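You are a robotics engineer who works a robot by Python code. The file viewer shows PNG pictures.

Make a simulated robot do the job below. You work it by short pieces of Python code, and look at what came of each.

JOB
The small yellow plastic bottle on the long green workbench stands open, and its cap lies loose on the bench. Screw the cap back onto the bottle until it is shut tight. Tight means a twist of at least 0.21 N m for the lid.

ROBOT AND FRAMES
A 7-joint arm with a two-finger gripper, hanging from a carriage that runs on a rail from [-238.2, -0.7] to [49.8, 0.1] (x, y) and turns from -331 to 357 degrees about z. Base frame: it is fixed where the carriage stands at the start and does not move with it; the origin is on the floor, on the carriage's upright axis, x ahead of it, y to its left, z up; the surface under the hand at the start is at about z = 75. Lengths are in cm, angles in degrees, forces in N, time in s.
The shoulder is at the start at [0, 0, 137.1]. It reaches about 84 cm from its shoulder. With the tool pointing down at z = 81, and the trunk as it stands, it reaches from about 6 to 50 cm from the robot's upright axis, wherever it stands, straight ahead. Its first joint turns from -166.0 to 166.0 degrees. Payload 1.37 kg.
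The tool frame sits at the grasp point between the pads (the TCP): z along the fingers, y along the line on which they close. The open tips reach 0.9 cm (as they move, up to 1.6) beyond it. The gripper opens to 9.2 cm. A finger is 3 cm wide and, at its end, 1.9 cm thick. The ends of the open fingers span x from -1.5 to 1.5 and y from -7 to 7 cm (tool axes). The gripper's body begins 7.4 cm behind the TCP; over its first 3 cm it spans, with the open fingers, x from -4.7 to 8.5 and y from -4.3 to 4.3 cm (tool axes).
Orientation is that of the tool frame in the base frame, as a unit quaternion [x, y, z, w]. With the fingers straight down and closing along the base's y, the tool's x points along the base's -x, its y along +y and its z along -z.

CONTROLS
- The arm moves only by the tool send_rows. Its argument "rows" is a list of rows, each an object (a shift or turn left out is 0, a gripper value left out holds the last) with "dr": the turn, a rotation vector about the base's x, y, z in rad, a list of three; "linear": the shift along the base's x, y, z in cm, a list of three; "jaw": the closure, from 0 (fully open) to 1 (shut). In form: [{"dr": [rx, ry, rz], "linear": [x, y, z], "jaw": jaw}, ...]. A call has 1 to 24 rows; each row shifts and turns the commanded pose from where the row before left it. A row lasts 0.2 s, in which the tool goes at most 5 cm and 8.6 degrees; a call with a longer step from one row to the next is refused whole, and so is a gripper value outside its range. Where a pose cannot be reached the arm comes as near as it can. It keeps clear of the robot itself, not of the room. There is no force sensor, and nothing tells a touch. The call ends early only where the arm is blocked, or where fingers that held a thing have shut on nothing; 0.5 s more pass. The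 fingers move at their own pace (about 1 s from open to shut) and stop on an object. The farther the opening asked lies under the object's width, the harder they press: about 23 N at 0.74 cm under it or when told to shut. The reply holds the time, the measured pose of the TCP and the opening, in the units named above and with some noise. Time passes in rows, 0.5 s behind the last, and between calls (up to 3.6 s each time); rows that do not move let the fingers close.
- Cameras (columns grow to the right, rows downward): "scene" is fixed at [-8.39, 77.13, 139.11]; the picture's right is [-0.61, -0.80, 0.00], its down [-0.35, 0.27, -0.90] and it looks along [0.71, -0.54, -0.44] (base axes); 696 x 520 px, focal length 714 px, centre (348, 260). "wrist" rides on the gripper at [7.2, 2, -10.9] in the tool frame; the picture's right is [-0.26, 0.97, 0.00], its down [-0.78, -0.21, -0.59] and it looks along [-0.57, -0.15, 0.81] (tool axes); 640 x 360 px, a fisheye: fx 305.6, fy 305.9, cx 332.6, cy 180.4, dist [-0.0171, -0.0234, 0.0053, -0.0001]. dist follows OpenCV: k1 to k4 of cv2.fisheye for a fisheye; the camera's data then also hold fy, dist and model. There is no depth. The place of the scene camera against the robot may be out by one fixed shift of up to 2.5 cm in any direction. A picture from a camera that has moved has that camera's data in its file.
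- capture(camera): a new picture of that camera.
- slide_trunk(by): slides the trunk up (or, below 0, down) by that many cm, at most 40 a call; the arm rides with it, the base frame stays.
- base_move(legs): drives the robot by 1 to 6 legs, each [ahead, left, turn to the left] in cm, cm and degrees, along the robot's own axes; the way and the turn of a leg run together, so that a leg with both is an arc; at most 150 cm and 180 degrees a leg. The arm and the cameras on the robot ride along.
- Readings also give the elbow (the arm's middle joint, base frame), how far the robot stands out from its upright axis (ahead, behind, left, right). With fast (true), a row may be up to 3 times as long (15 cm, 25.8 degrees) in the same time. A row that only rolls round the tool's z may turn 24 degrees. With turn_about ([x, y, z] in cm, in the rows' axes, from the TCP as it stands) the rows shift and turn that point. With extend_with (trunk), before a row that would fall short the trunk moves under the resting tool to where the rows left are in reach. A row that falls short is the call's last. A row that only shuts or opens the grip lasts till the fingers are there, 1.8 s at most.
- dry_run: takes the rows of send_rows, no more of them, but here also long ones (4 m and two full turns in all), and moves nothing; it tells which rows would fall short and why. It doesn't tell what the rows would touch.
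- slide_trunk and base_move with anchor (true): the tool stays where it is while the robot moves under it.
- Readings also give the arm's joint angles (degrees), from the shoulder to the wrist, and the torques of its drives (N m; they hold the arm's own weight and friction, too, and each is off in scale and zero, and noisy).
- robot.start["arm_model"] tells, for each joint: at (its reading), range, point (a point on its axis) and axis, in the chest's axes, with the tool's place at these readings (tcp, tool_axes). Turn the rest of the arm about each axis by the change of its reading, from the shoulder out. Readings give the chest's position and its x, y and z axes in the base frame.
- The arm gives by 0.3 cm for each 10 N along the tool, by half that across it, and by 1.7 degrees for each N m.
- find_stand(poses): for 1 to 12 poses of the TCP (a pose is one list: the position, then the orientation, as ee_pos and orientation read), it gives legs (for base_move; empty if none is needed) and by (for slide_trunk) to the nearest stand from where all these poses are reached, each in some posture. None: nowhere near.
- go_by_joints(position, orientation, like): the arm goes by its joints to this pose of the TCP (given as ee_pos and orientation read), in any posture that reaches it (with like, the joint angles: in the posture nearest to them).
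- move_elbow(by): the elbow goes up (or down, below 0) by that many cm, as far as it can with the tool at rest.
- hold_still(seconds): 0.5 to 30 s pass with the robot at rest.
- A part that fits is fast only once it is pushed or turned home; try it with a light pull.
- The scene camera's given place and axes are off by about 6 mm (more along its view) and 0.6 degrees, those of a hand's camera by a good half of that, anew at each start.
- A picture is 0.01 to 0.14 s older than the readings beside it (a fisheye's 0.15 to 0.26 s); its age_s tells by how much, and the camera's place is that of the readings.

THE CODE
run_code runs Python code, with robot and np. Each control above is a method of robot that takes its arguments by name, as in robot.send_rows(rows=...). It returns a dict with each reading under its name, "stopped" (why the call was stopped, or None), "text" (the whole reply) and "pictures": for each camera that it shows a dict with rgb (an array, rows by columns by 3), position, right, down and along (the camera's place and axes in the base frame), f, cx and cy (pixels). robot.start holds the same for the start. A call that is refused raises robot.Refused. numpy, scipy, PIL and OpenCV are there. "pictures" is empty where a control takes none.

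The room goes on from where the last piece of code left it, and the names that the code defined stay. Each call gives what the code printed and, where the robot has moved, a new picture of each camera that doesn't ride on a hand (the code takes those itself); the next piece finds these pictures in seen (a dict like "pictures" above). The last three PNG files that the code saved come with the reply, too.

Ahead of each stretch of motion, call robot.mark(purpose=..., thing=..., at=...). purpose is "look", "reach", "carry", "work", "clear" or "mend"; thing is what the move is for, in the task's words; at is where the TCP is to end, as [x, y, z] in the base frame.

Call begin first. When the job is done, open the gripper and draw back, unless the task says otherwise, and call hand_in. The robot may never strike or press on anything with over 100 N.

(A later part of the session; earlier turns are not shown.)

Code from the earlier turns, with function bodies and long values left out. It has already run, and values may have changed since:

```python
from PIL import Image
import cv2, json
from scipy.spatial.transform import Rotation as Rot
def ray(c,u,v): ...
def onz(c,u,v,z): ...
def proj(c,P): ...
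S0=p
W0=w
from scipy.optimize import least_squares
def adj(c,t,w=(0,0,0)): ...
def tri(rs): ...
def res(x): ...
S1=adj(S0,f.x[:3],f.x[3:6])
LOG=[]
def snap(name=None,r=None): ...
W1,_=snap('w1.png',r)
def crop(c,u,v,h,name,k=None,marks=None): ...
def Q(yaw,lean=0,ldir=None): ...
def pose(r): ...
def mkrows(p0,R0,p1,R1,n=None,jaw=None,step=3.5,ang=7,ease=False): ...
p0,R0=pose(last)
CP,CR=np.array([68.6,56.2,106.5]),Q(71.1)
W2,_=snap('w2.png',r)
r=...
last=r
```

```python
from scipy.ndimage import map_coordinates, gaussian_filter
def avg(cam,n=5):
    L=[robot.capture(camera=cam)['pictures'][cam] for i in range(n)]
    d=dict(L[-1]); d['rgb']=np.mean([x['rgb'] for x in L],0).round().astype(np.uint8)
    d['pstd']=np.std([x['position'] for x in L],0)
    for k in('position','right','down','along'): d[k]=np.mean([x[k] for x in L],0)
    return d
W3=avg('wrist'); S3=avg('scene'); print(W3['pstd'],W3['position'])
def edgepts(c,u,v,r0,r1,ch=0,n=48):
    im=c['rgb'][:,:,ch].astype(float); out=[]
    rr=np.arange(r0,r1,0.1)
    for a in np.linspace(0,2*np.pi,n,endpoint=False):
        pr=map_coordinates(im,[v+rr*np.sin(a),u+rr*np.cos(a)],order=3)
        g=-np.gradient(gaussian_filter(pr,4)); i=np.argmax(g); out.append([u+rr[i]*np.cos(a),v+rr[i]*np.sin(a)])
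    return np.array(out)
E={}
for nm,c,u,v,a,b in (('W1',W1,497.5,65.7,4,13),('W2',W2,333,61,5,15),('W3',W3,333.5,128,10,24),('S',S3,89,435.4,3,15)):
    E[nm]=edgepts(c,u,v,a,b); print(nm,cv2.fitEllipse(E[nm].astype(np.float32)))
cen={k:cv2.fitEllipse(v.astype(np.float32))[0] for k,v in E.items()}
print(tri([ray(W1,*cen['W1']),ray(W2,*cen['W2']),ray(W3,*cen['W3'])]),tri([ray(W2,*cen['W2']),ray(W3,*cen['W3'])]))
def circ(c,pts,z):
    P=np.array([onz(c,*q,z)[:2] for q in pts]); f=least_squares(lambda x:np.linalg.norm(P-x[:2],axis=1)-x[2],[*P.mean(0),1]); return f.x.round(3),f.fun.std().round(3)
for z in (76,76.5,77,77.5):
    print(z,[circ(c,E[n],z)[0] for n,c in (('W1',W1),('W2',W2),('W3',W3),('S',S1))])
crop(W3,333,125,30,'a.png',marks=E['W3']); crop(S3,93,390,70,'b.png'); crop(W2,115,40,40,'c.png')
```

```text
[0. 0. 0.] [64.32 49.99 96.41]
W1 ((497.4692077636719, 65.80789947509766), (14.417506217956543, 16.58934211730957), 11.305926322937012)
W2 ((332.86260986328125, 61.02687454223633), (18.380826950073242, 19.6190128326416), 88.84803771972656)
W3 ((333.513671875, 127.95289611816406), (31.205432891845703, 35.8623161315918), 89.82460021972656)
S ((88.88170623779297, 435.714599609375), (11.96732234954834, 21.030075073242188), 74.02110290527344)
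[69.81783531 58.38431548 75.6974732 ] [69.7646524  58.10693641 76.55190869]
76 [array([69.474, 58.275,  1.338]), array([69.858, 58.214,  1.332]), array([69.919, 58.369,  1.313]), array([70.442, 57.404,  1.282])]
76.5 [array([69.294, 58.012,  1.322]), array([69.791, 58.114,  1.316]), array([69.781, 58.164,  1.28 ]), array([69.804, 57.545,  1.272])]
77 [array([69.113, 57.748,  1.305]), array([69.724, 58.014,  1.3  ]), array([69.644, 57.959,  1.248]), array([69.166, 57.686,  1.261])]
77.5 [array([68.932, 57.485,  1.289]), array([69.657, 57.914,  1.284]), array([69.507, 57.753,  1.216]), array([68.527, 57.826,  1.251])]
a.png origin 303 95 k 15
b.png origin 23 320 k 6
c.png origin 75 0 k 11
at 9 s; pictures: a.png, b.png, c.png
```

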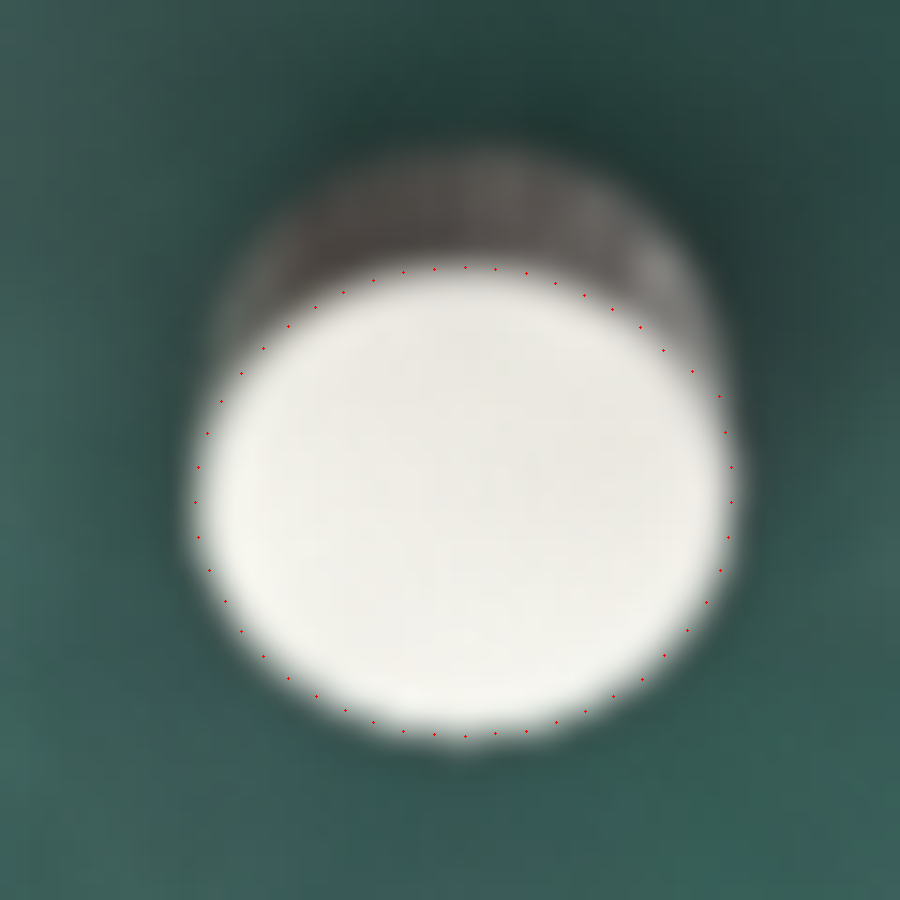

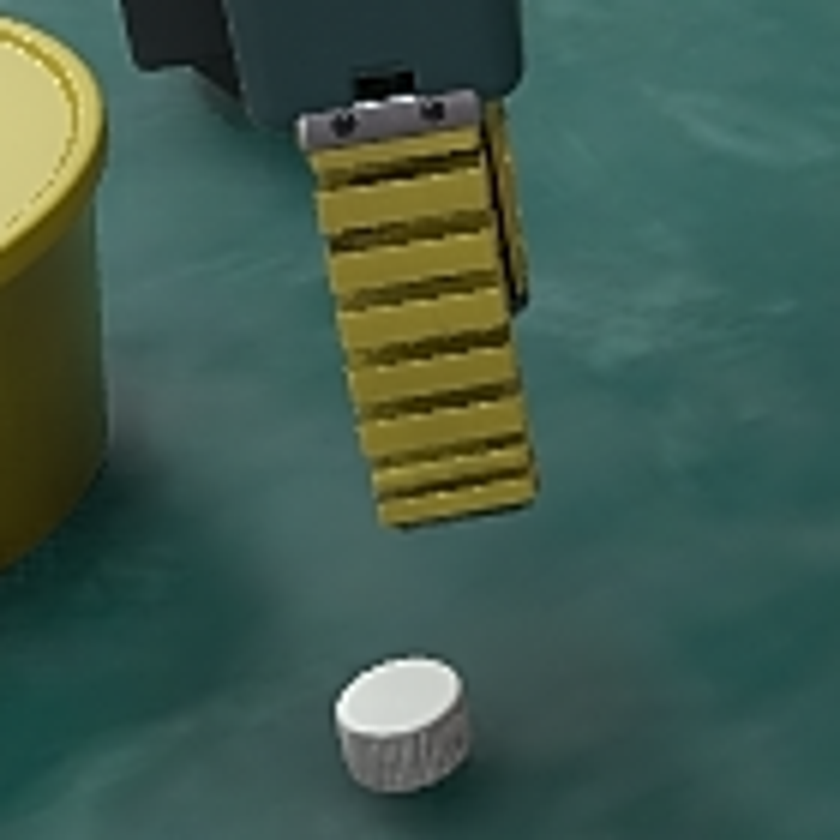

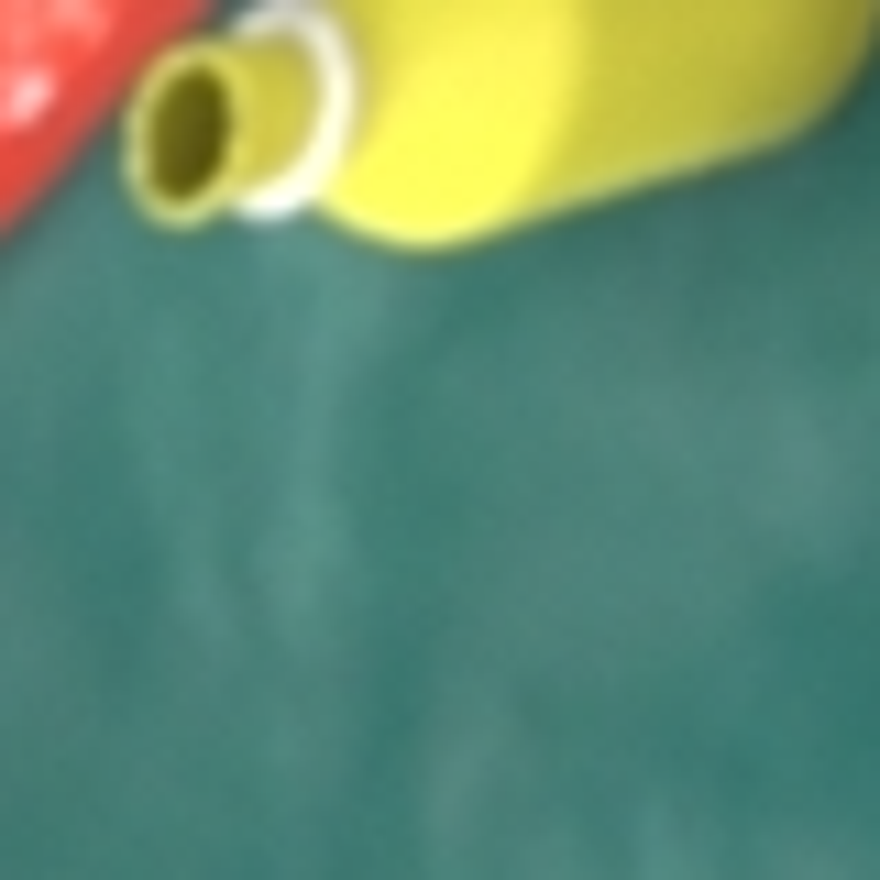

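```python
def ortho(c,x0,x1,y0,y1,z=75,s=0.1):
    X,Y=np.meshgrid(np.arange(x0,x1,s),np.arange(y0,y1,s))
    uv=proj(c,np.c_[X.ravel(),Y.ravel(),np.full(X.size,z)]).astype(np.float32)
    return cv2.remap(c['rgb'],uv[:,0].reshape(X.shape),uv[:,1].reshape(X.shape),cv2.INTER_CUBIC)
def hp(im):
    f=im.astype(float); g=np.log(f.sum(2)+20)
    m=((f[:,:,1]>f[:,:,0]*1.12)&(f[:,:,1]>45)&(f[:,:,2]>f[:,:,1]*0.75)&(f[:,:,2]<f[:,:,1]*1.05)).astype(np.uint8)
    m=cv2.erode(m,np.ones((15,15),np.uint8))
    return (gaussian_filter(g,1.2)-gaussian_filter(g,7)).astype(np.float32),m
def texmatch(c1,c2,box=(40,110,15,75),h=25,sr=14,th=0.7):
    (a,ma),(b,mb)=hp(ortho(c1,*box)),hp(ortho(c2,*box)); out=[]
    for i in range(h+sr,a.shape[0]-h-sr,35):
        for j in range(h+sr,a.shape[1]-h-sr,35):
            if not(ma[i-h:i+h,j-h:j+h].all() and mb[i-h:i+h,j-h:j+h].all()): continue
            m=cv2.matchTemplate(b[i-h-sr:i+h+sr,j-h-sr:j+h+sr],a[i-h:i+h,j-h:j+h],cv2.TM_CCOEFF_NORMED)
            y,x=np.unravel_index(m.argmax(),m.shape)
            if m.max()<th or min(x,y)==0 or max(x,y)==2*sr: continue
            dx=x-sr+0.5*(m[y,x-1]-m[y,x+1])/(m[y,x-1]-2*m[y,x]+m[y,x+1]); dy=y-sr+0.5*(m[y-1,x]-m[y+1,x])/(m[y-1,x]-2*m[y,x]+m[y+1,x])
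            P=np.array([box[0]+j*.1,box[2]+i*.1,75]); out.append((proj(c1,P)[0],proj(c2,P+[dx*.1,dy*.1,0])[0]))
    return out
CAM={'W0':W0,'W1':W1,'W2':W2,'W3':W3}
TM={}
for a,b in (('W1','W2'),('W1','W3'),('W2','W3')):
    TM[a,b]=texmatch(CAM[a],CAM[b]); print(a,b,len(TM[a,b]))
S3a=dict(S1); S3a['rgb']=np.mean([S0['rgb'],LOG[0]['s']['rgb']],0).astype(np.uint8)
for a in('W1','W2','W3'):
    TM[a,'S']=texmatch(CAM[a],S3a,sr=18,th=0.65); print(a,len(TM[a,'S']))
crop(W3,245,200,70,'a.png'); crop(W3,430,165,70,'b.png')
```

```text
W1 W2 9
W1 W3 2
W2 W3 32
W1 14
W2 20
W3 18
a.png origin 175 130 k 6
b.png origin 360 95 k 6
at 9 s; pictures: a.png, b.png
```

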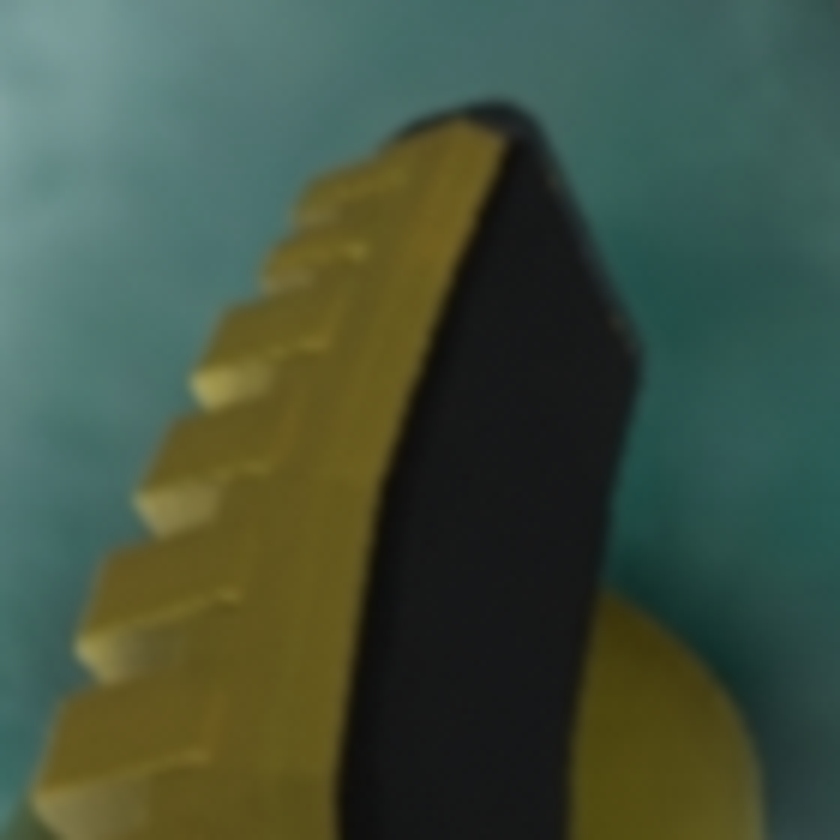

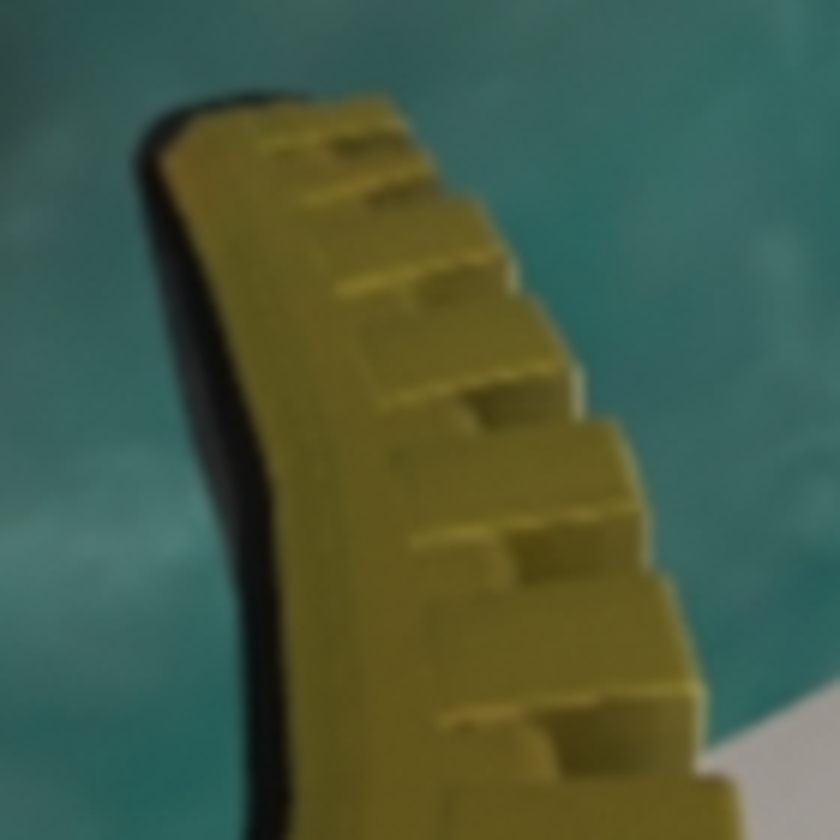

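```python
def cuv(o,k,x,y): return np.array([o[0]+x/k-.5,o[1]+y/k-.5])
SYM=[(cuv((175,130),6,*a),cuv((360,95),6,*b)) for a,b in [((508,140),(160,160)),((463,120),(203,112)),((328,345),(335,293)),((240,597),(410,543)),((208,755),(440,723)),((192,382),(505,255)),((135,500),(572,368)),((77,650),(640,508)),((33,797),(700,690)),((382,485),(272,480))]]
def cm(c): return np.array([c['right'],c['down'],c['along']]).T
ts=[];Ms=[]
for c,rr in ((W0,robot.start),(W1,LOG[0]['r']),(W2,LOG[1]['r']),(W3,LOG[2]['r'])):
    pp,RR=pose(rr); ts.append(RR.inv().apply(c['position']-pp)); Ms.append(RR.inv().as_matrix()@cm(c))
print(np.round(ts,3))
Tc=np.mean(ts,0); Mc=Rot.from_matrix(np.mean(Ms,0))
def mkcam(t,R,base=W0):
    d=dict(base); M=R.as_matrix(); d.update(position=np.array(t),right=M[:,0],down=M[:,1],along=M[:,2]); return d
def toolpose(c):
    R=Rot.from_matrix(cm(c))*Mc.inv(); return c['position']-R.apply(Tc),R
def wcam(c,m,e=np.zeros(6)):
    pp,R=toolpose(c); pp=pp+e[:3]; R=Rot.from_rotvec(e[3:])*R
    return mkcam(pp+R.apply(Tc+m[:3]),R*Rot.from_rotvec(m[3:])*Mc,c)
def tcam(m,base=W0): return mkcam(Tc+m[:3],Rot.from_rotvec(m[3:])*Mc,base)
def rays(c,uv):
    uv=np.array(uv,float).reshape(-1,2)
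    if c.get('model')=='fisheye':
        K=np.array([[c['f'],0,c['cx']],[0,c['fy'],c['cy']],[0,0,1.]]); xy=cv2.fisheye.undistortPoints(uv[None].copy(),K,np.array(c['dist'],float))[0]
    else: xy=(uv-[c['cx'],c['cy']])/c['f']
    d=np.c_[xy,np.ones(len(xy))]@cm(c).T; return d/np.linalg.norm(d,axis=1)[:,None]
def onpl(c,uv,val,ax=2):
    d=rays(c,uv); o=np.array(c['position']); return o+d*((val-o[ax])/d[:,ax])[:,None]
PTS={'cap':{k:cen[k] for k in cen},
 'mouth':{'S':cuv((170,240),9,360,190),'W1':cuv((308,162),10,476,742),'W2':cuv((75,0),11,187,135)},
 'g1':{'S':(340,486),'W0':(407,203.5)},'g2':{'S':(458.5,477.5),'W0':(327,188)},'wb':{'S':(660,455),'W0':(186.7,151.2)}}
SIG={'g1':2,'g2':2,'wb':2}
TOOLF=[('W0',(-1.5,7,-0.2),(536.6,425.2),5),('W0',(1.5,7,-0.2),(571.6,448.6),5),('W1',(-1.5,7,-0.2),cuv((202,110),7,43,690),2),('W1',(1.5,7,-0.2),cuv((202,110),7,130,738),2)]
def BA(verbose=True):
    names=list(CAM); 
    def un(x):
        m=x[:6]; cams={n:wcam(CAM[n],m,x[14+6*i:20+6*i]) for i,n in enumerate(names)}; cams['S']=adj(S0,x[6:9],x[9:12]); return m,cams,75+x[12],1.5+x[13]
    def rs(x):
        m,cams,zt,xf=un(x); o=[m[:3]/0.3,m[3:]/0.006,x[6:9]/1.5,x[9:12]/0.01,[x[12]/0.7,x[13]/0.05]]
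        e=x[14:].reshape(-1,6); o+=[e[:,:3].ravel()/0.07,e[:,3:].ravel()/0.002]
        for (a,b),L in TM.items():
            if not L: continue
            L=np.array(L); o.append((onpl(cams[a],L[:,0],zt)-onpl(cams[b],L[:,1],zt))[:,:2].ravel()/(0.12 if b=='S' else 0.08))
        for n,ob in PTS.items():
            P=tri([ray(cams[k],*v) for k,v in ob.items()])
            for k,v in ob.items(): o.append((proj(cams[k],P)[0]-v)/SIG.get(n,0.4))
        tc=tcam(m); Ls=np.array(SYM); o.append((onpl(tc,Ls[:,0],xf,0)*[1,-1,1]-onpl(tc,Ls[:,1],xf,0))[:,1:].ravel()/0.06)
        for n,Pt,uv,sg in TOOLF:
            pp,R=toolpose(CAM[n]); o.append((proj(cams['S'],pp+R.apply(Pt))[0]-uv)/sg)
        return np.concatenate(o)
    f=least_squares(rs,np.zeros(14+6*len(names)),loss='soft_l1',f_scale=1.5,x_scale='jac')
    m,cams,zt,xf=un(f.x); sd=np.sqrt(np.diag(np.linalg.inv(f.jac.T@f.jac)))
    print('mount',m[:3].round(3),np.degrees(m[3:]).round(2),'sd',sd[:3].round(2),'scene',f.x[6:9].round(2),np.degrees(f.x[9:12]).round(2),'table',round(zt,2),sd[12].round(2),'xf',round(xf,3),'med res',np.median(abs(f.fun)).round(2))
    print(f.x[14:].reshape(-1,6).round(3))
    PP={}
    for n,ob in PTS.items():
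        P=tri([ray(cams[k],*v) for k,v in ob.items()]); PP[n]=P; print(n,P.round(2),{k:(proj(cams[k],P)[0]-v).round(1).tolist() for k,v in ob.items()})
    return m,cams,zt,PP
np.set_printoptions(suppress=True,linewidth=160)
M,CC,ZT,PP=BA()
tc=tcam(M); Ls=np.array(SYM); print(np.c_[onpl(tc,Ls[:,0],1.5,0),onpl(tc,Ls[:,1],1.5,0)].round(2))
print(onpl(tc,[cuv((175,130),6,500,100),cuv((175,130),6,535,125),cuv((360,95),6,135,160),cuv((360,95),6,180,103)],1.4,0).round(2))
```

```text
[[  7.204   1.974 -10.864]
 [  7.296   1.935 -10.85 ]
 [  7.145   1.935 -10.741]
 [  7.229   1.972 -10.955]]
mount [ 0.063  0.288 -0.13 ] [ 0.17 -0.12  0.37] sd [0.11 0.06 0.16] scene [-1.25 -1.48 -0.33] [-0.07  0.4   0.4 ] table 74.84 0.18 xf 1.493 med res 0.24
[[-0.009 -0.003 -0.001  0.     0.    -0.   ]
 [ 0.093  0.045 -0.003  0.     0.    -0.002]
 [-0.041  0.014  0.005  0.001  0.001  0.   ]
 [-0.015 -0.057  0.006  0.001 -0.     0.   ]]
cap [69.66 58.23 76.38] {'W1': [0.1, 0.1], 'W2': [0.0, -0.0], 'W3': [0.0, 0.1], 'S': [0.1, 0.0]}
mouth [85.87 31.47 87.69] {'S': [-0.1, 0.2], 'W1': [0.1, 0.4], 'W2': [0.0, -0.4]}
g1 [39.06 39.79 80.6 ] {'S': [0.2, 0.7], 'W0': [0.1, 0.5]}
g2 [32.19 28.2  80.74] {'S': [-0.4, -0.6], 'W0': [-0.1, -0.5]}
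wb [17.08 14.46 87.51] {'S': [-0.8, -0.5], 'W0': [-0.4, -0.6]}
[[ 1.5  -2.8   0.55  1.5   2.95  0.55]
 [ 1.5  -3.31  1.1   1.5   3.37  1.16]
 [ 1.5  -3.68 -1.66  1.5   3.69 -1.67]
 [ 1.5  -3.56 -4.07  1.5   3.53 -4.08]
 [ 1.5  -3.38 -5.29  1.5   3.36 -5.32]
 [ 1.5  -4.81 -1.7   1.5   4.78 -1.66]
 [ 1.5  -4.81 -2.92  1.5   4.77 -2.95]
 [ 1.5  -4.72 -4.28  1.5   4.7  -4.22]
 [ 1.5  -4.57 -5.44  1.5   4.54 -5.51]
 [ 1.5  -2.8  -3.31  1.5   2.97 -3.33]]
[[ 1.4  -3.12  1.48]
 [ 1.4  -2.68  0.88]
 [ 1.4   2.79  0.84]
 [ 1.4   3.26  1.61]]
at 9 s; pictures: none, as the robot has not moved
```

```python
robot.mark(purpose='reach',thing='cap',at=[69.66,58.23,76.5])
r=robot.slide_trunk(by=-16,anchor=True); print(r['text'])
p0,R0=pose(r)
tp,tR=np.array([69.65,58.2,79.0]),Q(70.9,2)
rows=mkrows(p0,R0,tp,tR,n=5,jaw=0.6,ease=True)
d=robot.dry_run(rows=rows+[dict(linear=[0,0,-2.7])]); print(d['text'])
if 'every row' in d['text'] and not r['stopped']:
    r=robot.send_rows(rows=rows); print(r['text'])
    W4=avg('wrist'); S4=avg('scene'); Image.fromarray(W4['rgb']).resize((1280,720),Image.LANCZOS).save('a.png'); crop(S4,93,420,50,'b.png')
last=r
```

```text
time_s: 12.3
ee_pos: [68.6, 56.05, 85.61]
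orientation: [-0.582, 0.813, -0.001, 0.0]
finger_gap: 5.48
joint angles: [-76.9, 60.1, 20.3, 18.0, 0.0, -98.5, 6.0]
joint torques: [-0.17, 20.8, 12.01, 7.0, -0.96, -0.33, -0.18]
elbow: [56.07, 29.01, 107.27]
out of reach, approached as far as the arm can: row 1
trunk travel left (down, up): [-17.9, 48.1]
robot x, y, heading: [49.48, 0.2, 0.4]
stands out: [33.9, 9.4, 61.0, 9.4]
chest position: [49.42, 0.2, 114.05]
chest axes: [[1.0, 0.0032, 0.0], [-0.0032, 1.0, 0.0], [0.0, 0.0, 1.0]]
would fall short: row 4, 5, 6 (row 4: the arm is stretched; short by 0.9 cm and 0.0 degrees; the last pose is in reach with the trunk moved by -10.0 cm; with extend_with the robot looks for a place from which the rows are in reach)
at 12 s; pictures: scene
```

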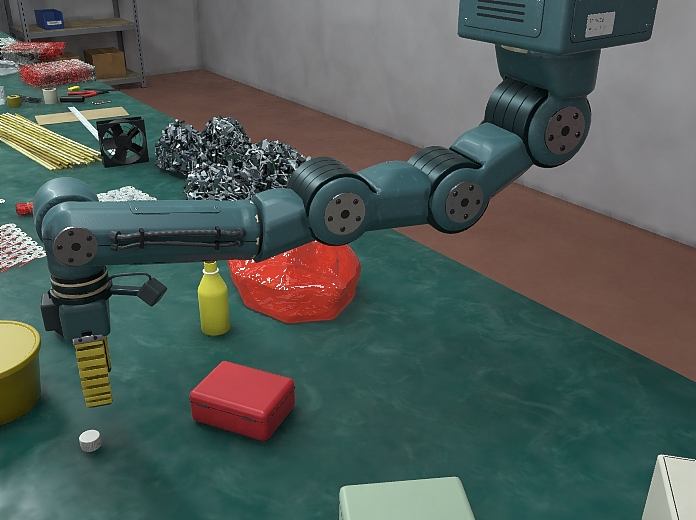

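```python
p0,R0=pose(last)
tp,tR=np.array([69.65,58.2,p0[2]]),Q(70.9,2)
rows=mkrows(p0,R0,tp,tR,n=3,jaw=0.6)
d=robot.dry_run(rows=rows); print(d['text'])
if 'every row' in d['text']:
    r=robot.send_rows(rows=rows); print(r['text'])
    if not r['stopped']:
        r=robot.slide_trunk(by=-6.7); print(r['text'])
    W4=avg('wrist'); S4=avg('scene'); Image.fromarray(W4['rgb']).resize((1280,720),Image.LANCZOS).save('a.png'); crop(S4,93,420,50,'b.png')
last=r
```

```text
every row is in reach
time_s: 13.5
ee_pos: [69.52, 58.13, 85.56]
orientation: [-0.579, 0.815, 0.011, 0.012]
finger_gap: 3.78
joint angles: [-76.4, 75.7, 2.4, 13.9, 0.1, -90.0, 5.7]
joint torques: [-0.09, 21.21, 12.37, 6.86, -0.94, -0.2, -0.24]
elbow: [56.7, 30.56, 110.46]
joints allow a turn about the tool's z of: [160.0, -170.0]
trunk travel left (down, up): [-17.9, 48.1]
robot x, y, heading: [49.48, 0.2, 0.4]
stands out: [33.9, 9.4, 62.6, 9.4]
chest position: [49.42, 0.17, 114.05]
chest axes: [[1.0, 0.0032, 0.0], [-0.0032, 1.0, -0.0002], [0.0, 0.0002, 1.0]]
time_s: 14.8
ee_pos: [69.61, 58.29, 78.85]
orientation: [-0.579, 0.815, 0.013, 0.013]
finger_gap: 3.78
joint angles: [-76.3, 75.9, 0.4, 16.3, 0.1, -90.6, 5.7]
joint torques: [-0.06, 21.45, 11.84, 6.61, -0.94, -0.2, -0.17]
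elbow: [56.69, 30.36, 103.7]
trunk travel left (down, up): [-11.2, 54.8]
robot x, y, heading: [49.49, 0.2, 0.4]
stands out: [33.9, 9.4, 62.7, 9.4]
chest position: [49.49, 0.18, 107.43]
chest axes: [[1.0, 0.0032, 0.0001], [-0.0032, 1.0, 0.0001], [-0.0001, -0.0001, 1.0]]
b.png origin 43 370 k 9
at 15 s; pictures: scene, a.png, b.png
```

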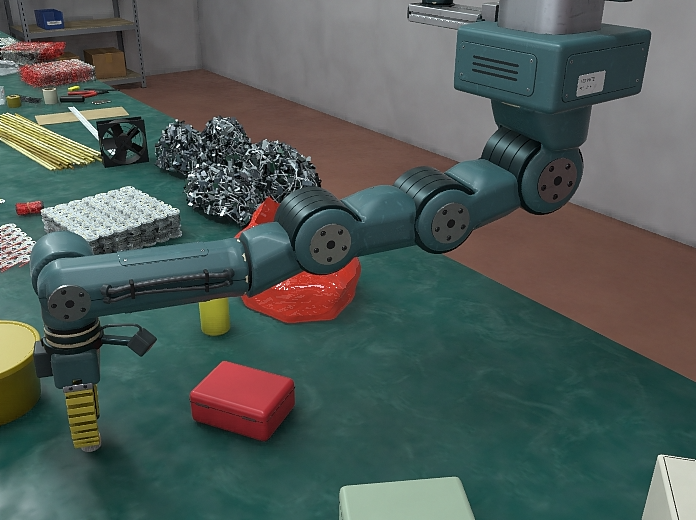

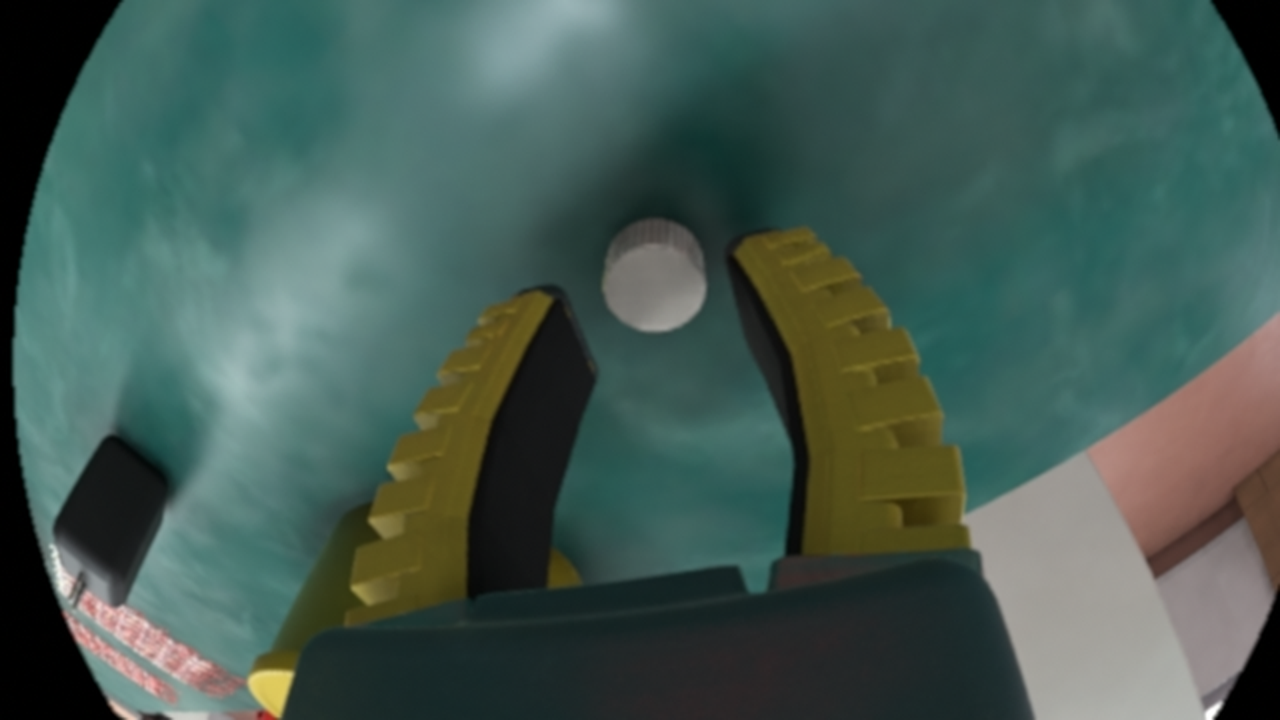

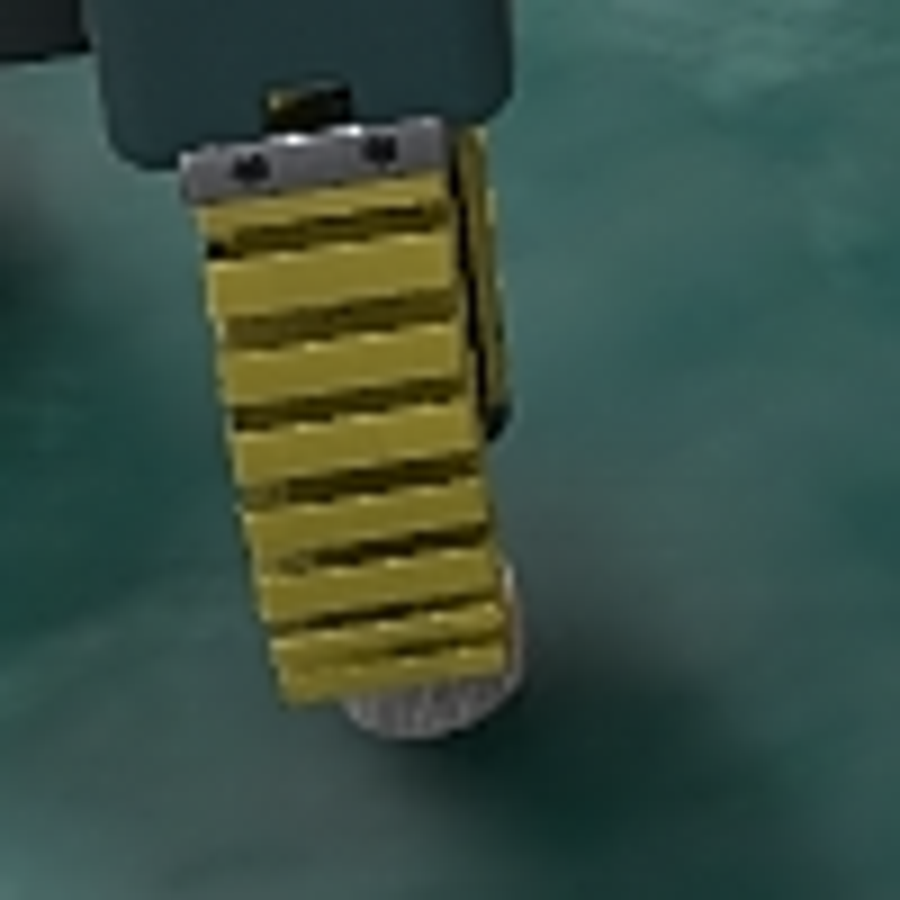

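```python
e=edgepts(W4,327,143.5,17,30)
c4=wcam(W4,M)
P=onpl(c4,e,76.38)[:,:2]; f=least_squares(lambda x:np.linalg.norm(P-x[:2],axis=1)-x[2],[*P.mean(0),1.3],loss='cauchy',f_scale=0.02); print(f.x)
CAM['W4']=W4; PTS['cap']['W4']=proj(c4,[f.x[0],f.x[1],76.38])[0]
for a,b in (('W3','W4'),('W2','W4')): TM[a,b]=texmatch(CAM[a],CAM[b]); print(len(TM[a,b]))
M,CC,ZT,PP=BA()
pp,RR=toolpose(W4); print('cap in tool',RR.inv().apply(PP['cap']-pp))
def ring(C,r,n=60): a=np.linspace(0,2*np.pi,n); return np.array(C)+np.c_[r*np.cos(a),r*np.sin(a),0*a]
cp=PP['cap']; rg=np.r_[ring(cp,f.x[2]),ring([cp[0],cp[1],ZT],f.x[2])]
crop(W4,327,140,35,'a.png',marks=proj(CC['W4'],rg)); crop(S3,90,440,20,'b.png',marks=proj(CC['S'],rg)); crop(W4,325,180,90,'c.png',k=6)
```

```text
[69.62012449 58.22500628  1.30973436]
19
17
mount [ 0.025  0.266 -0.118] [ 0.11 -0.05  0.34] sd [0.1  0.05 0.16] scene [-1.18 -1.53 -0.32] [-0.07  0.44  0.42] table 74.86 0.17 xf 1.492 med res 0.25
[[-0.004 -0.002  0.002  0.    -0.    -0.   ]
 [ 0.098  0.041 -0.005 -0.    -0.    -0.001]
 [-0.043  0.021  0.002  0.001  0.001  0.   ]
 [-0.042 -0.058  0.017  0.    -0.    -0.   ]
 [ 0.017 -0.004 -0.009 -0.     0.001  0.   ]]
cap [69.63 58.23 76.38] {'W1': [0.1, 0.1], 'W2': [-0.0, -0.1], 'W3': [-0.0, 0.1], 'S': [0.1, 0.1], 'W4': [0.1, 0.1]}
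mouth [85.85 31.5  87.67] {'S': [-0.1, 0.3], 'W1': [0.2, 0.4], 'W2': [0.0, -0.4]}
g1 [39.02 39.81 80.64] {'S': [0.3, 0.9], 'W0': [0.1, 0.7]}
g2 [32.14 28.25 80.8 ] {'S': [-0.2, -0.4], 'W0': [-0.1, -0.3]}
wb [17.03 14.63 87.67] {'S': [-0.6, -0.4], 'W0': [-0.3, -0.4]}
cap in tool [-0.00537461 -0.1026401   2.52857669]
a.png origin 292 105 k 12
b.png origin 70 420 k 22
c.png origin 235 90 k 6
at 15 s; pictures: a.png, b.png, c.png
```

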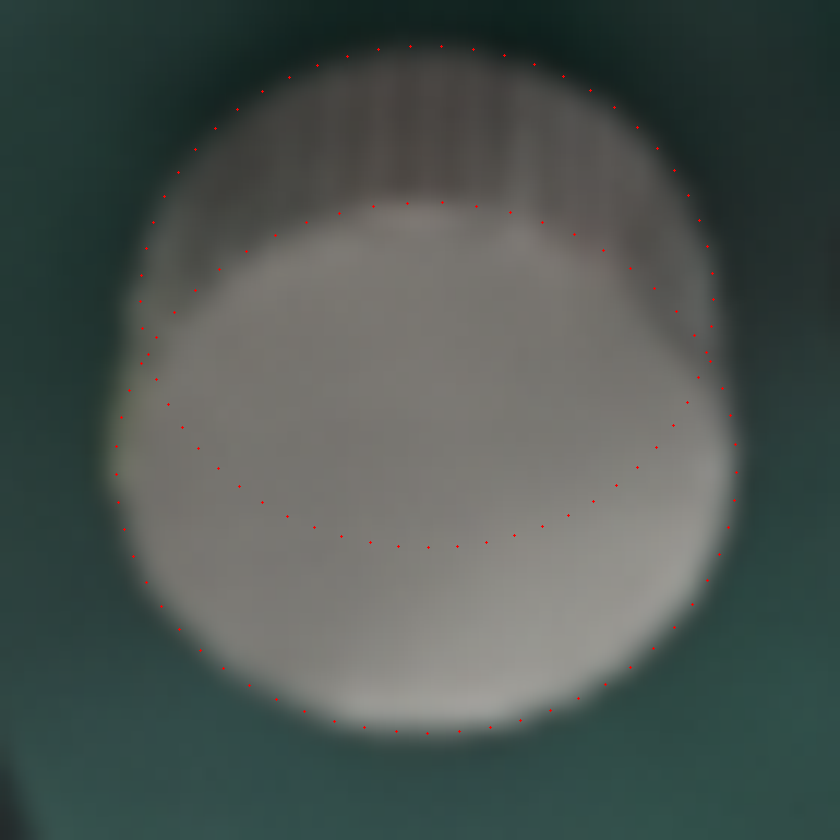

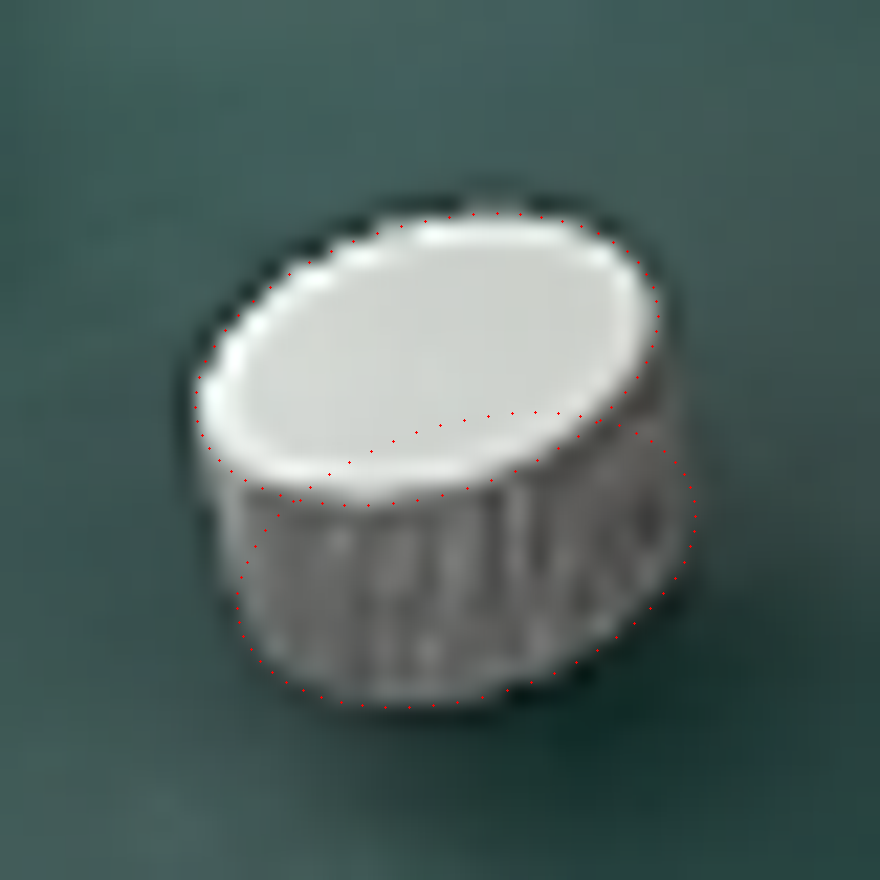

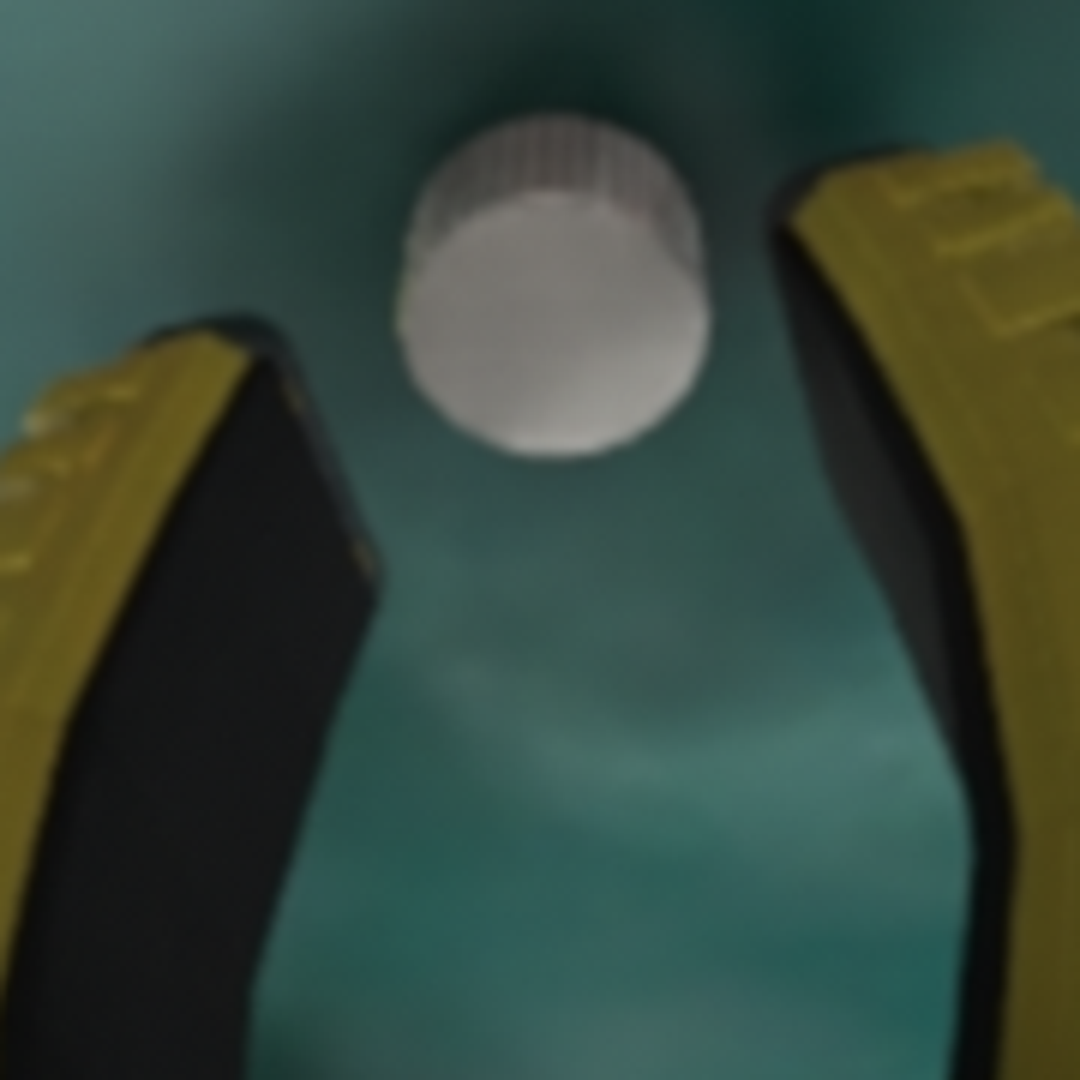

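```python
tc=tcam(M)
print(onpl(tc,[cuv((235,90),6,*q) for q in [(252,355),(790,220),(70,715),(962,520),(245,315),(278,335),(765,220),(810,165)]],1.5,0).round(2))
robot.mark(purpose='reach',thing='cap',at=[69.63,58.23,76.55])
r=robot.slide_trunk(by=-2.33); print(r['text'])
W5=avg('wrist',3); crop(W5,325,180,90,'a.png',k=6)
if not r['stopped']:
    r=robot.send_rows(rows=[dict(jaw=1.0)]); print(r['text'])
    W6=avg('wrist'); S6=avg('scene'); crop(W6,325,180,90,'b.png',k=6); crop(S6,93,430,50,'c.png')
last=r
```

```text
[[ 1.5  -1.92  0.48]
 [ 1.5   2.08  0.49]
 [ 1.5  -2.46 -3.32]
 [ 1.5   2.64 -3.32]
 [ 1.5  -2.1   1.17]
 [ 1.5  -1.75  0.69]
 [ 1.5   1.9   0.58]
 [ 1.5   2.31  1.29]]
time_s: 15.6
ee_pos: [69.57, 58.05, 76.66]
orientation: [-0.579, 0.815, 0.012, 0.012]
finger_gap: 3.78
joint angles: [-76.4, 75.3, 0.8, 16.8, 0.0, -90.8, 5.8]
joint torques: [-0.17, 22.27, 11.97, 6.59, -0.89, -0.17, -0.22]
elbow: [56.96, 30.19, 100.77]
trunk travel left (down, up): [-8.9, 57.1]
robot x, y, heading: [49.48, 0.2, 0.4]
stands out: [33.9, 9.4, 62.6, 9.4]
chest position: [49.6, 0.09, 105.39]
chest axes: [[1.0, 0.0032, 0.0], [-0.0032, 1.0, -0.0002], [0.0, 0.0002, 1.0]]
a.png origin 235 90 k 6
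time_s: 16.4
ee_pos: [69.55, 58.07, 76.77]
orientation: [-0.579, 0.815, 0.012, 0.013]
finger_gap: 1.48
joint angles: [-76.4, 75.5, 0.5, 16.7, 0.0, -90.7, 5.8]
joint torques: [-0.36, 20.04, 10.92, 6.26, -0.64, -0.01, -0.2]
elbow: [56.63, 30.29, 101.32]
joints allow a turn about the tool's z of: [160.0, -170.0]
trunk travel left (down, up): [-8.9, 57.1]
robot x, y, heading: [49.48, 0.2, 0.4]
stands out: [33.9, 9.4, 62.6, 9.4]
chest position: [49.48, 0.23, 105.4]
chest axes: [[1.0, 0.0032, 0.0001], [-0.0032, 1.0, 0.0], [-0.0001, 0.0, 1.0]]
b.png origin 235 90 k 6
c.png origin 43 380 k 9
at 16 s; pictures: scene, a.png, b.png, c.png
```

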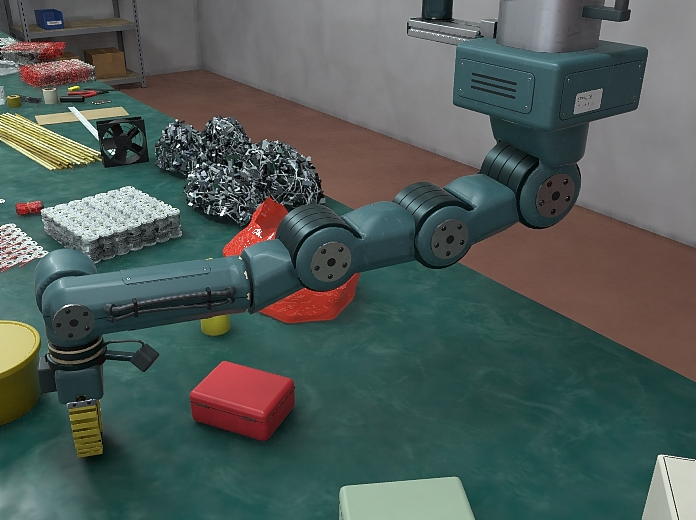

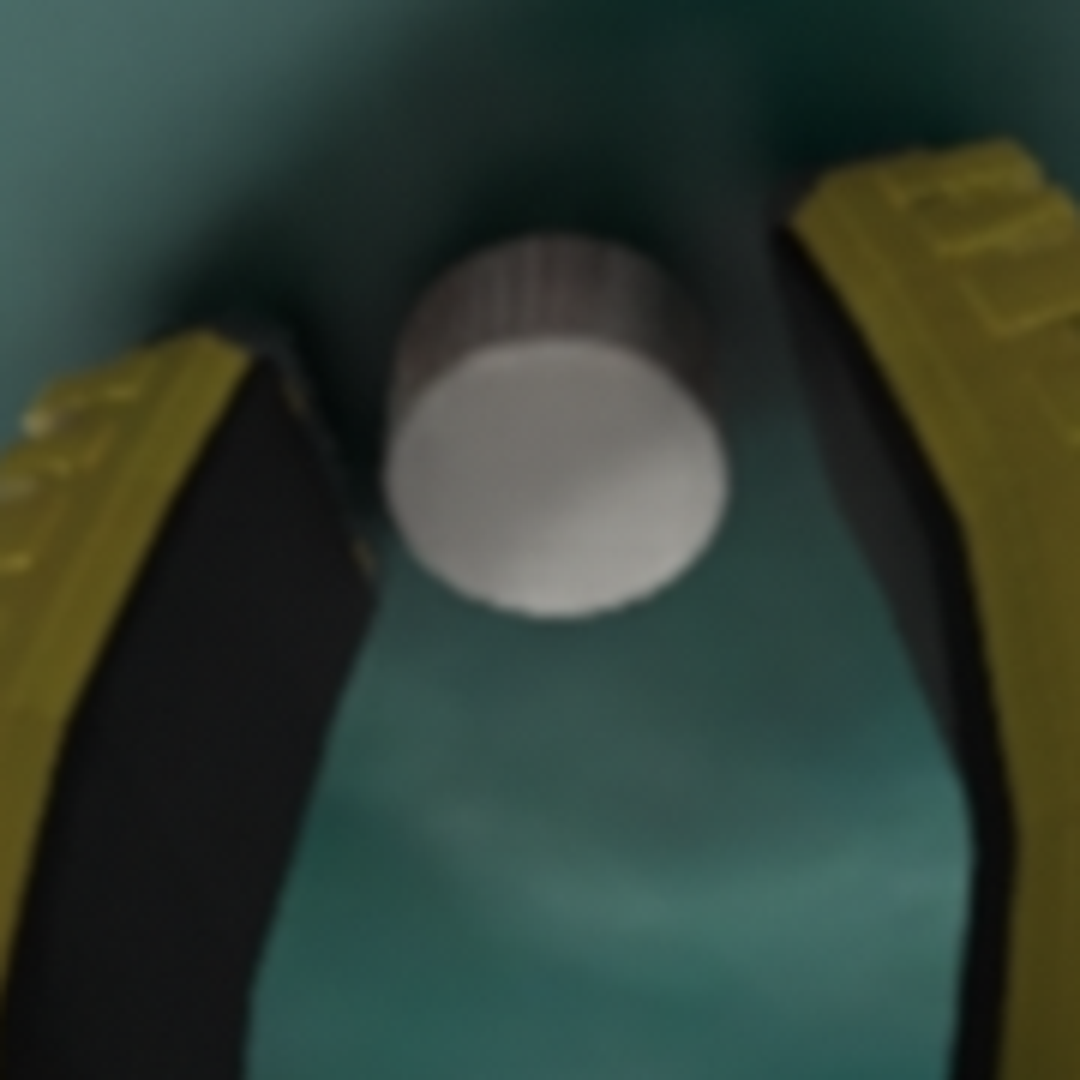

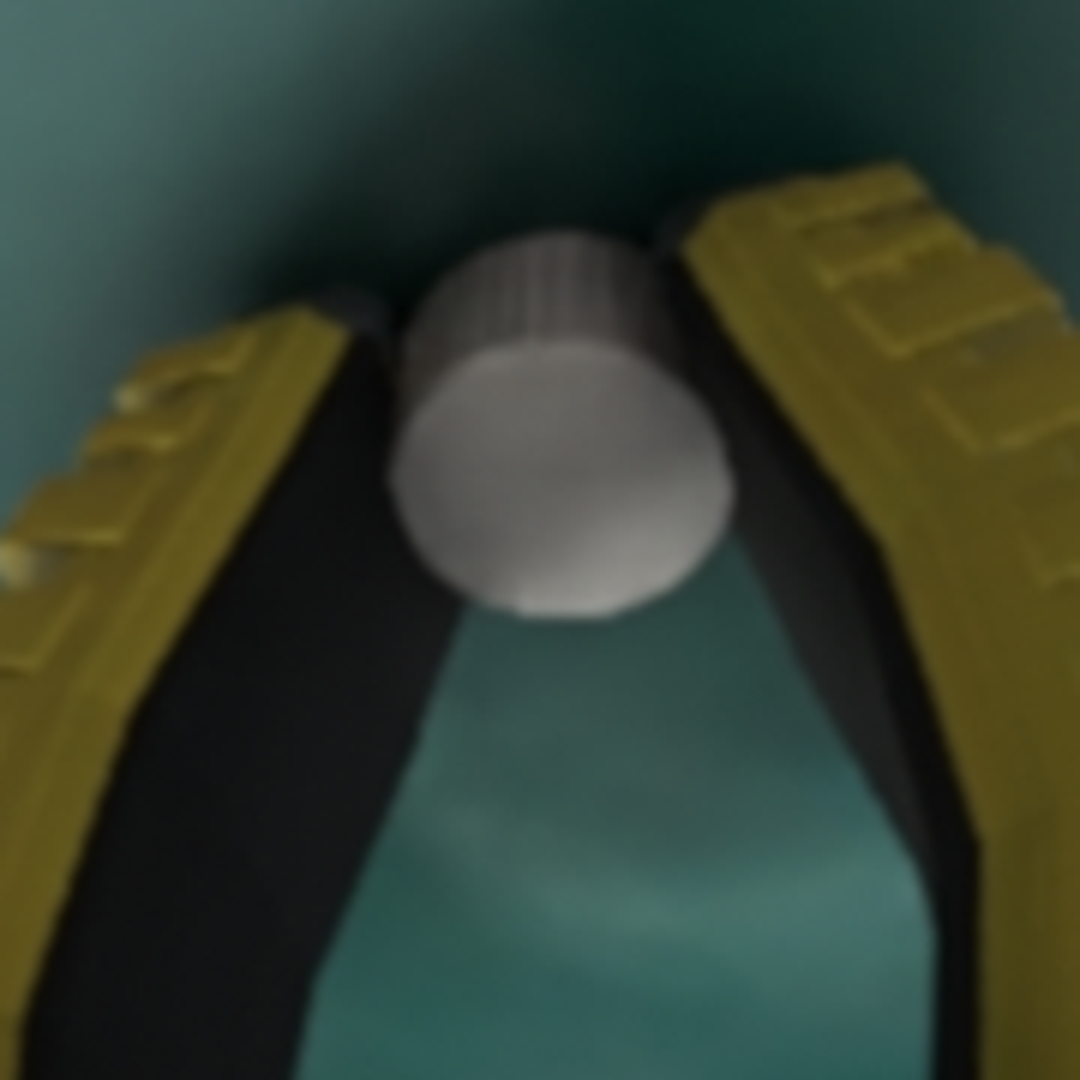

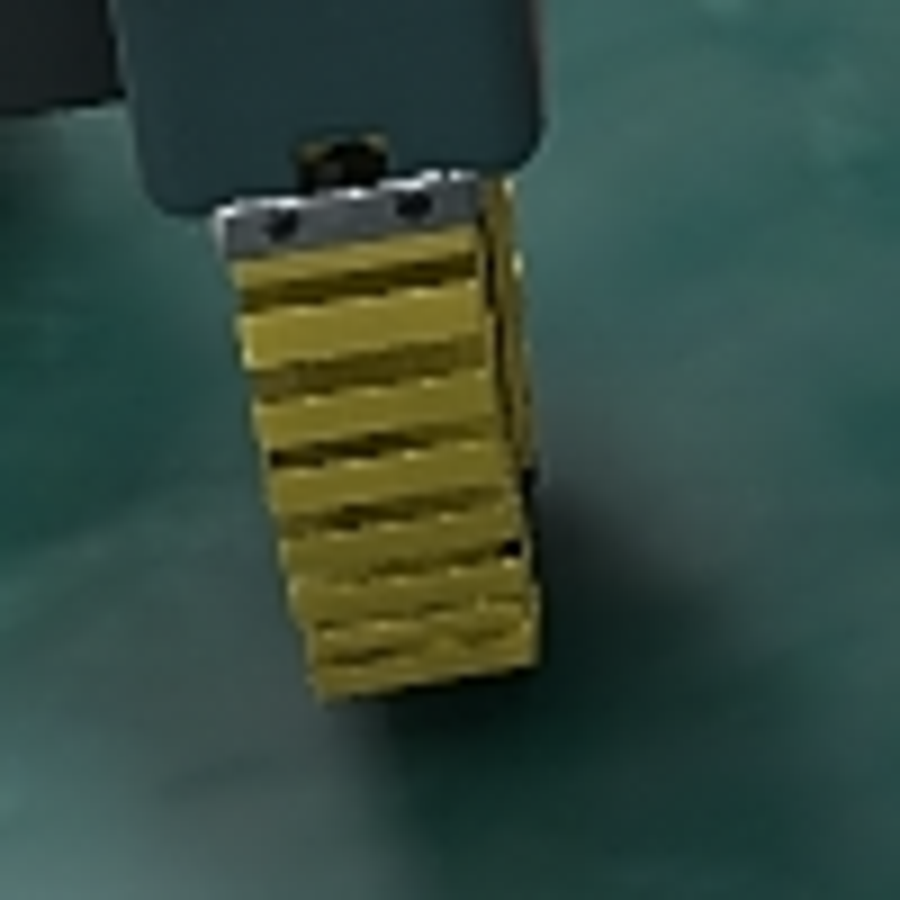

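```python
robot.mark(purpose='carry',thing='cap',at=[85.85,31.5,89])
r=robot.slide_trunk(by=17); print(r['text'])
W7=avg('wrist'); crop(W7,325,180,90,'a.png',k=6)
p0,R0=pose(r)
tp,tR=np.array([85.85,31.5,93.0]),Q(210,2)
rows=mkrows(p0,R0,tp,tR,n=18,ease=True)
print(robot.dry_run(rows=rows+[dict(linear=[0,0,-6])])['text'])
held=W7['rgb'][160:180,318:338].mean((0,1)); print(held)
if not r['stopped'] and r['finger_gap']>1.0 and held[0]>0.9*held[1]:
    r=robot.send_rows(rows=rows); print(r['text'])
    W8=avg('wrist'); S8=avg('scene'); crop(W8,325,140,110,'b.png',k=5); crop(S8,212,260,80,'c.png')
last=r
```

```text
time_s: 19.0
ee_pos: [69.53, 58.09, 93.57]
orientation: [-0.579, 0.815, 0.012, 0.013]
finger_gap: 1.12
joint angles: [-76.4, 75.7, 2.4, 14.1, 0.0, -90.2, 5.8]
joint torques: [-0.08, 21.17, 12.27, 6.96, -1.0, -0.31, -0.22]
elbow: [56.91, 30.46, 118.16]
trunk travel left (down, up): [-25.9, 40.1]
robot x, y, heading: [49.48, 0.2, 0.4]
stands out: [33.9, 9.4, 62.6, 9.4]
chest position: [49.39, 0.26, 121.75]
chest axes: [[1.0, 0.0032, 0.0], [-0.0032, 1.0, 0.0], [0.0, 0.0, 1.0]]
a.png origin 235 90 k 6
every row is in reach
[102.165 101.325  98.13 ]
time_s: 23.3
ee_pos: [85.7, 31.84, 92.86]
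orientation: [0.965, 0.26, -0.018, 0.006]
finger_gap: 1.12
joint angles: [-47.8, 17.0, 58.0, 39.1, 0.5, -116.2, -161.9]
joint torques: [-0.57, 15.29, 11.33, 7.02, -0.83, -0.39, -0.17]
elbow: [62.98, 15.46, 106.51]
joints allow a turn about the tool's z of: [330.0, -10.0]
trunk travel left (down, up): [-26.0, 40.0]
robot x, y, heading: [49.48, 0.2, 0.4]
stands out: [46.4, 9.4, 41.1, 9.4]
chest position: [49.57, 0.11, 122.04]
chest axes: [[1.0, 0.0032, 0.0], [-0.0032, 1.0, 0.0], [0.0, 0.0, 1.0]]
b.png origin 215 30 k 5
c.png origin 132 180 k 5
at 23 s; pictures: scene, a.png, b.png, c.png
```

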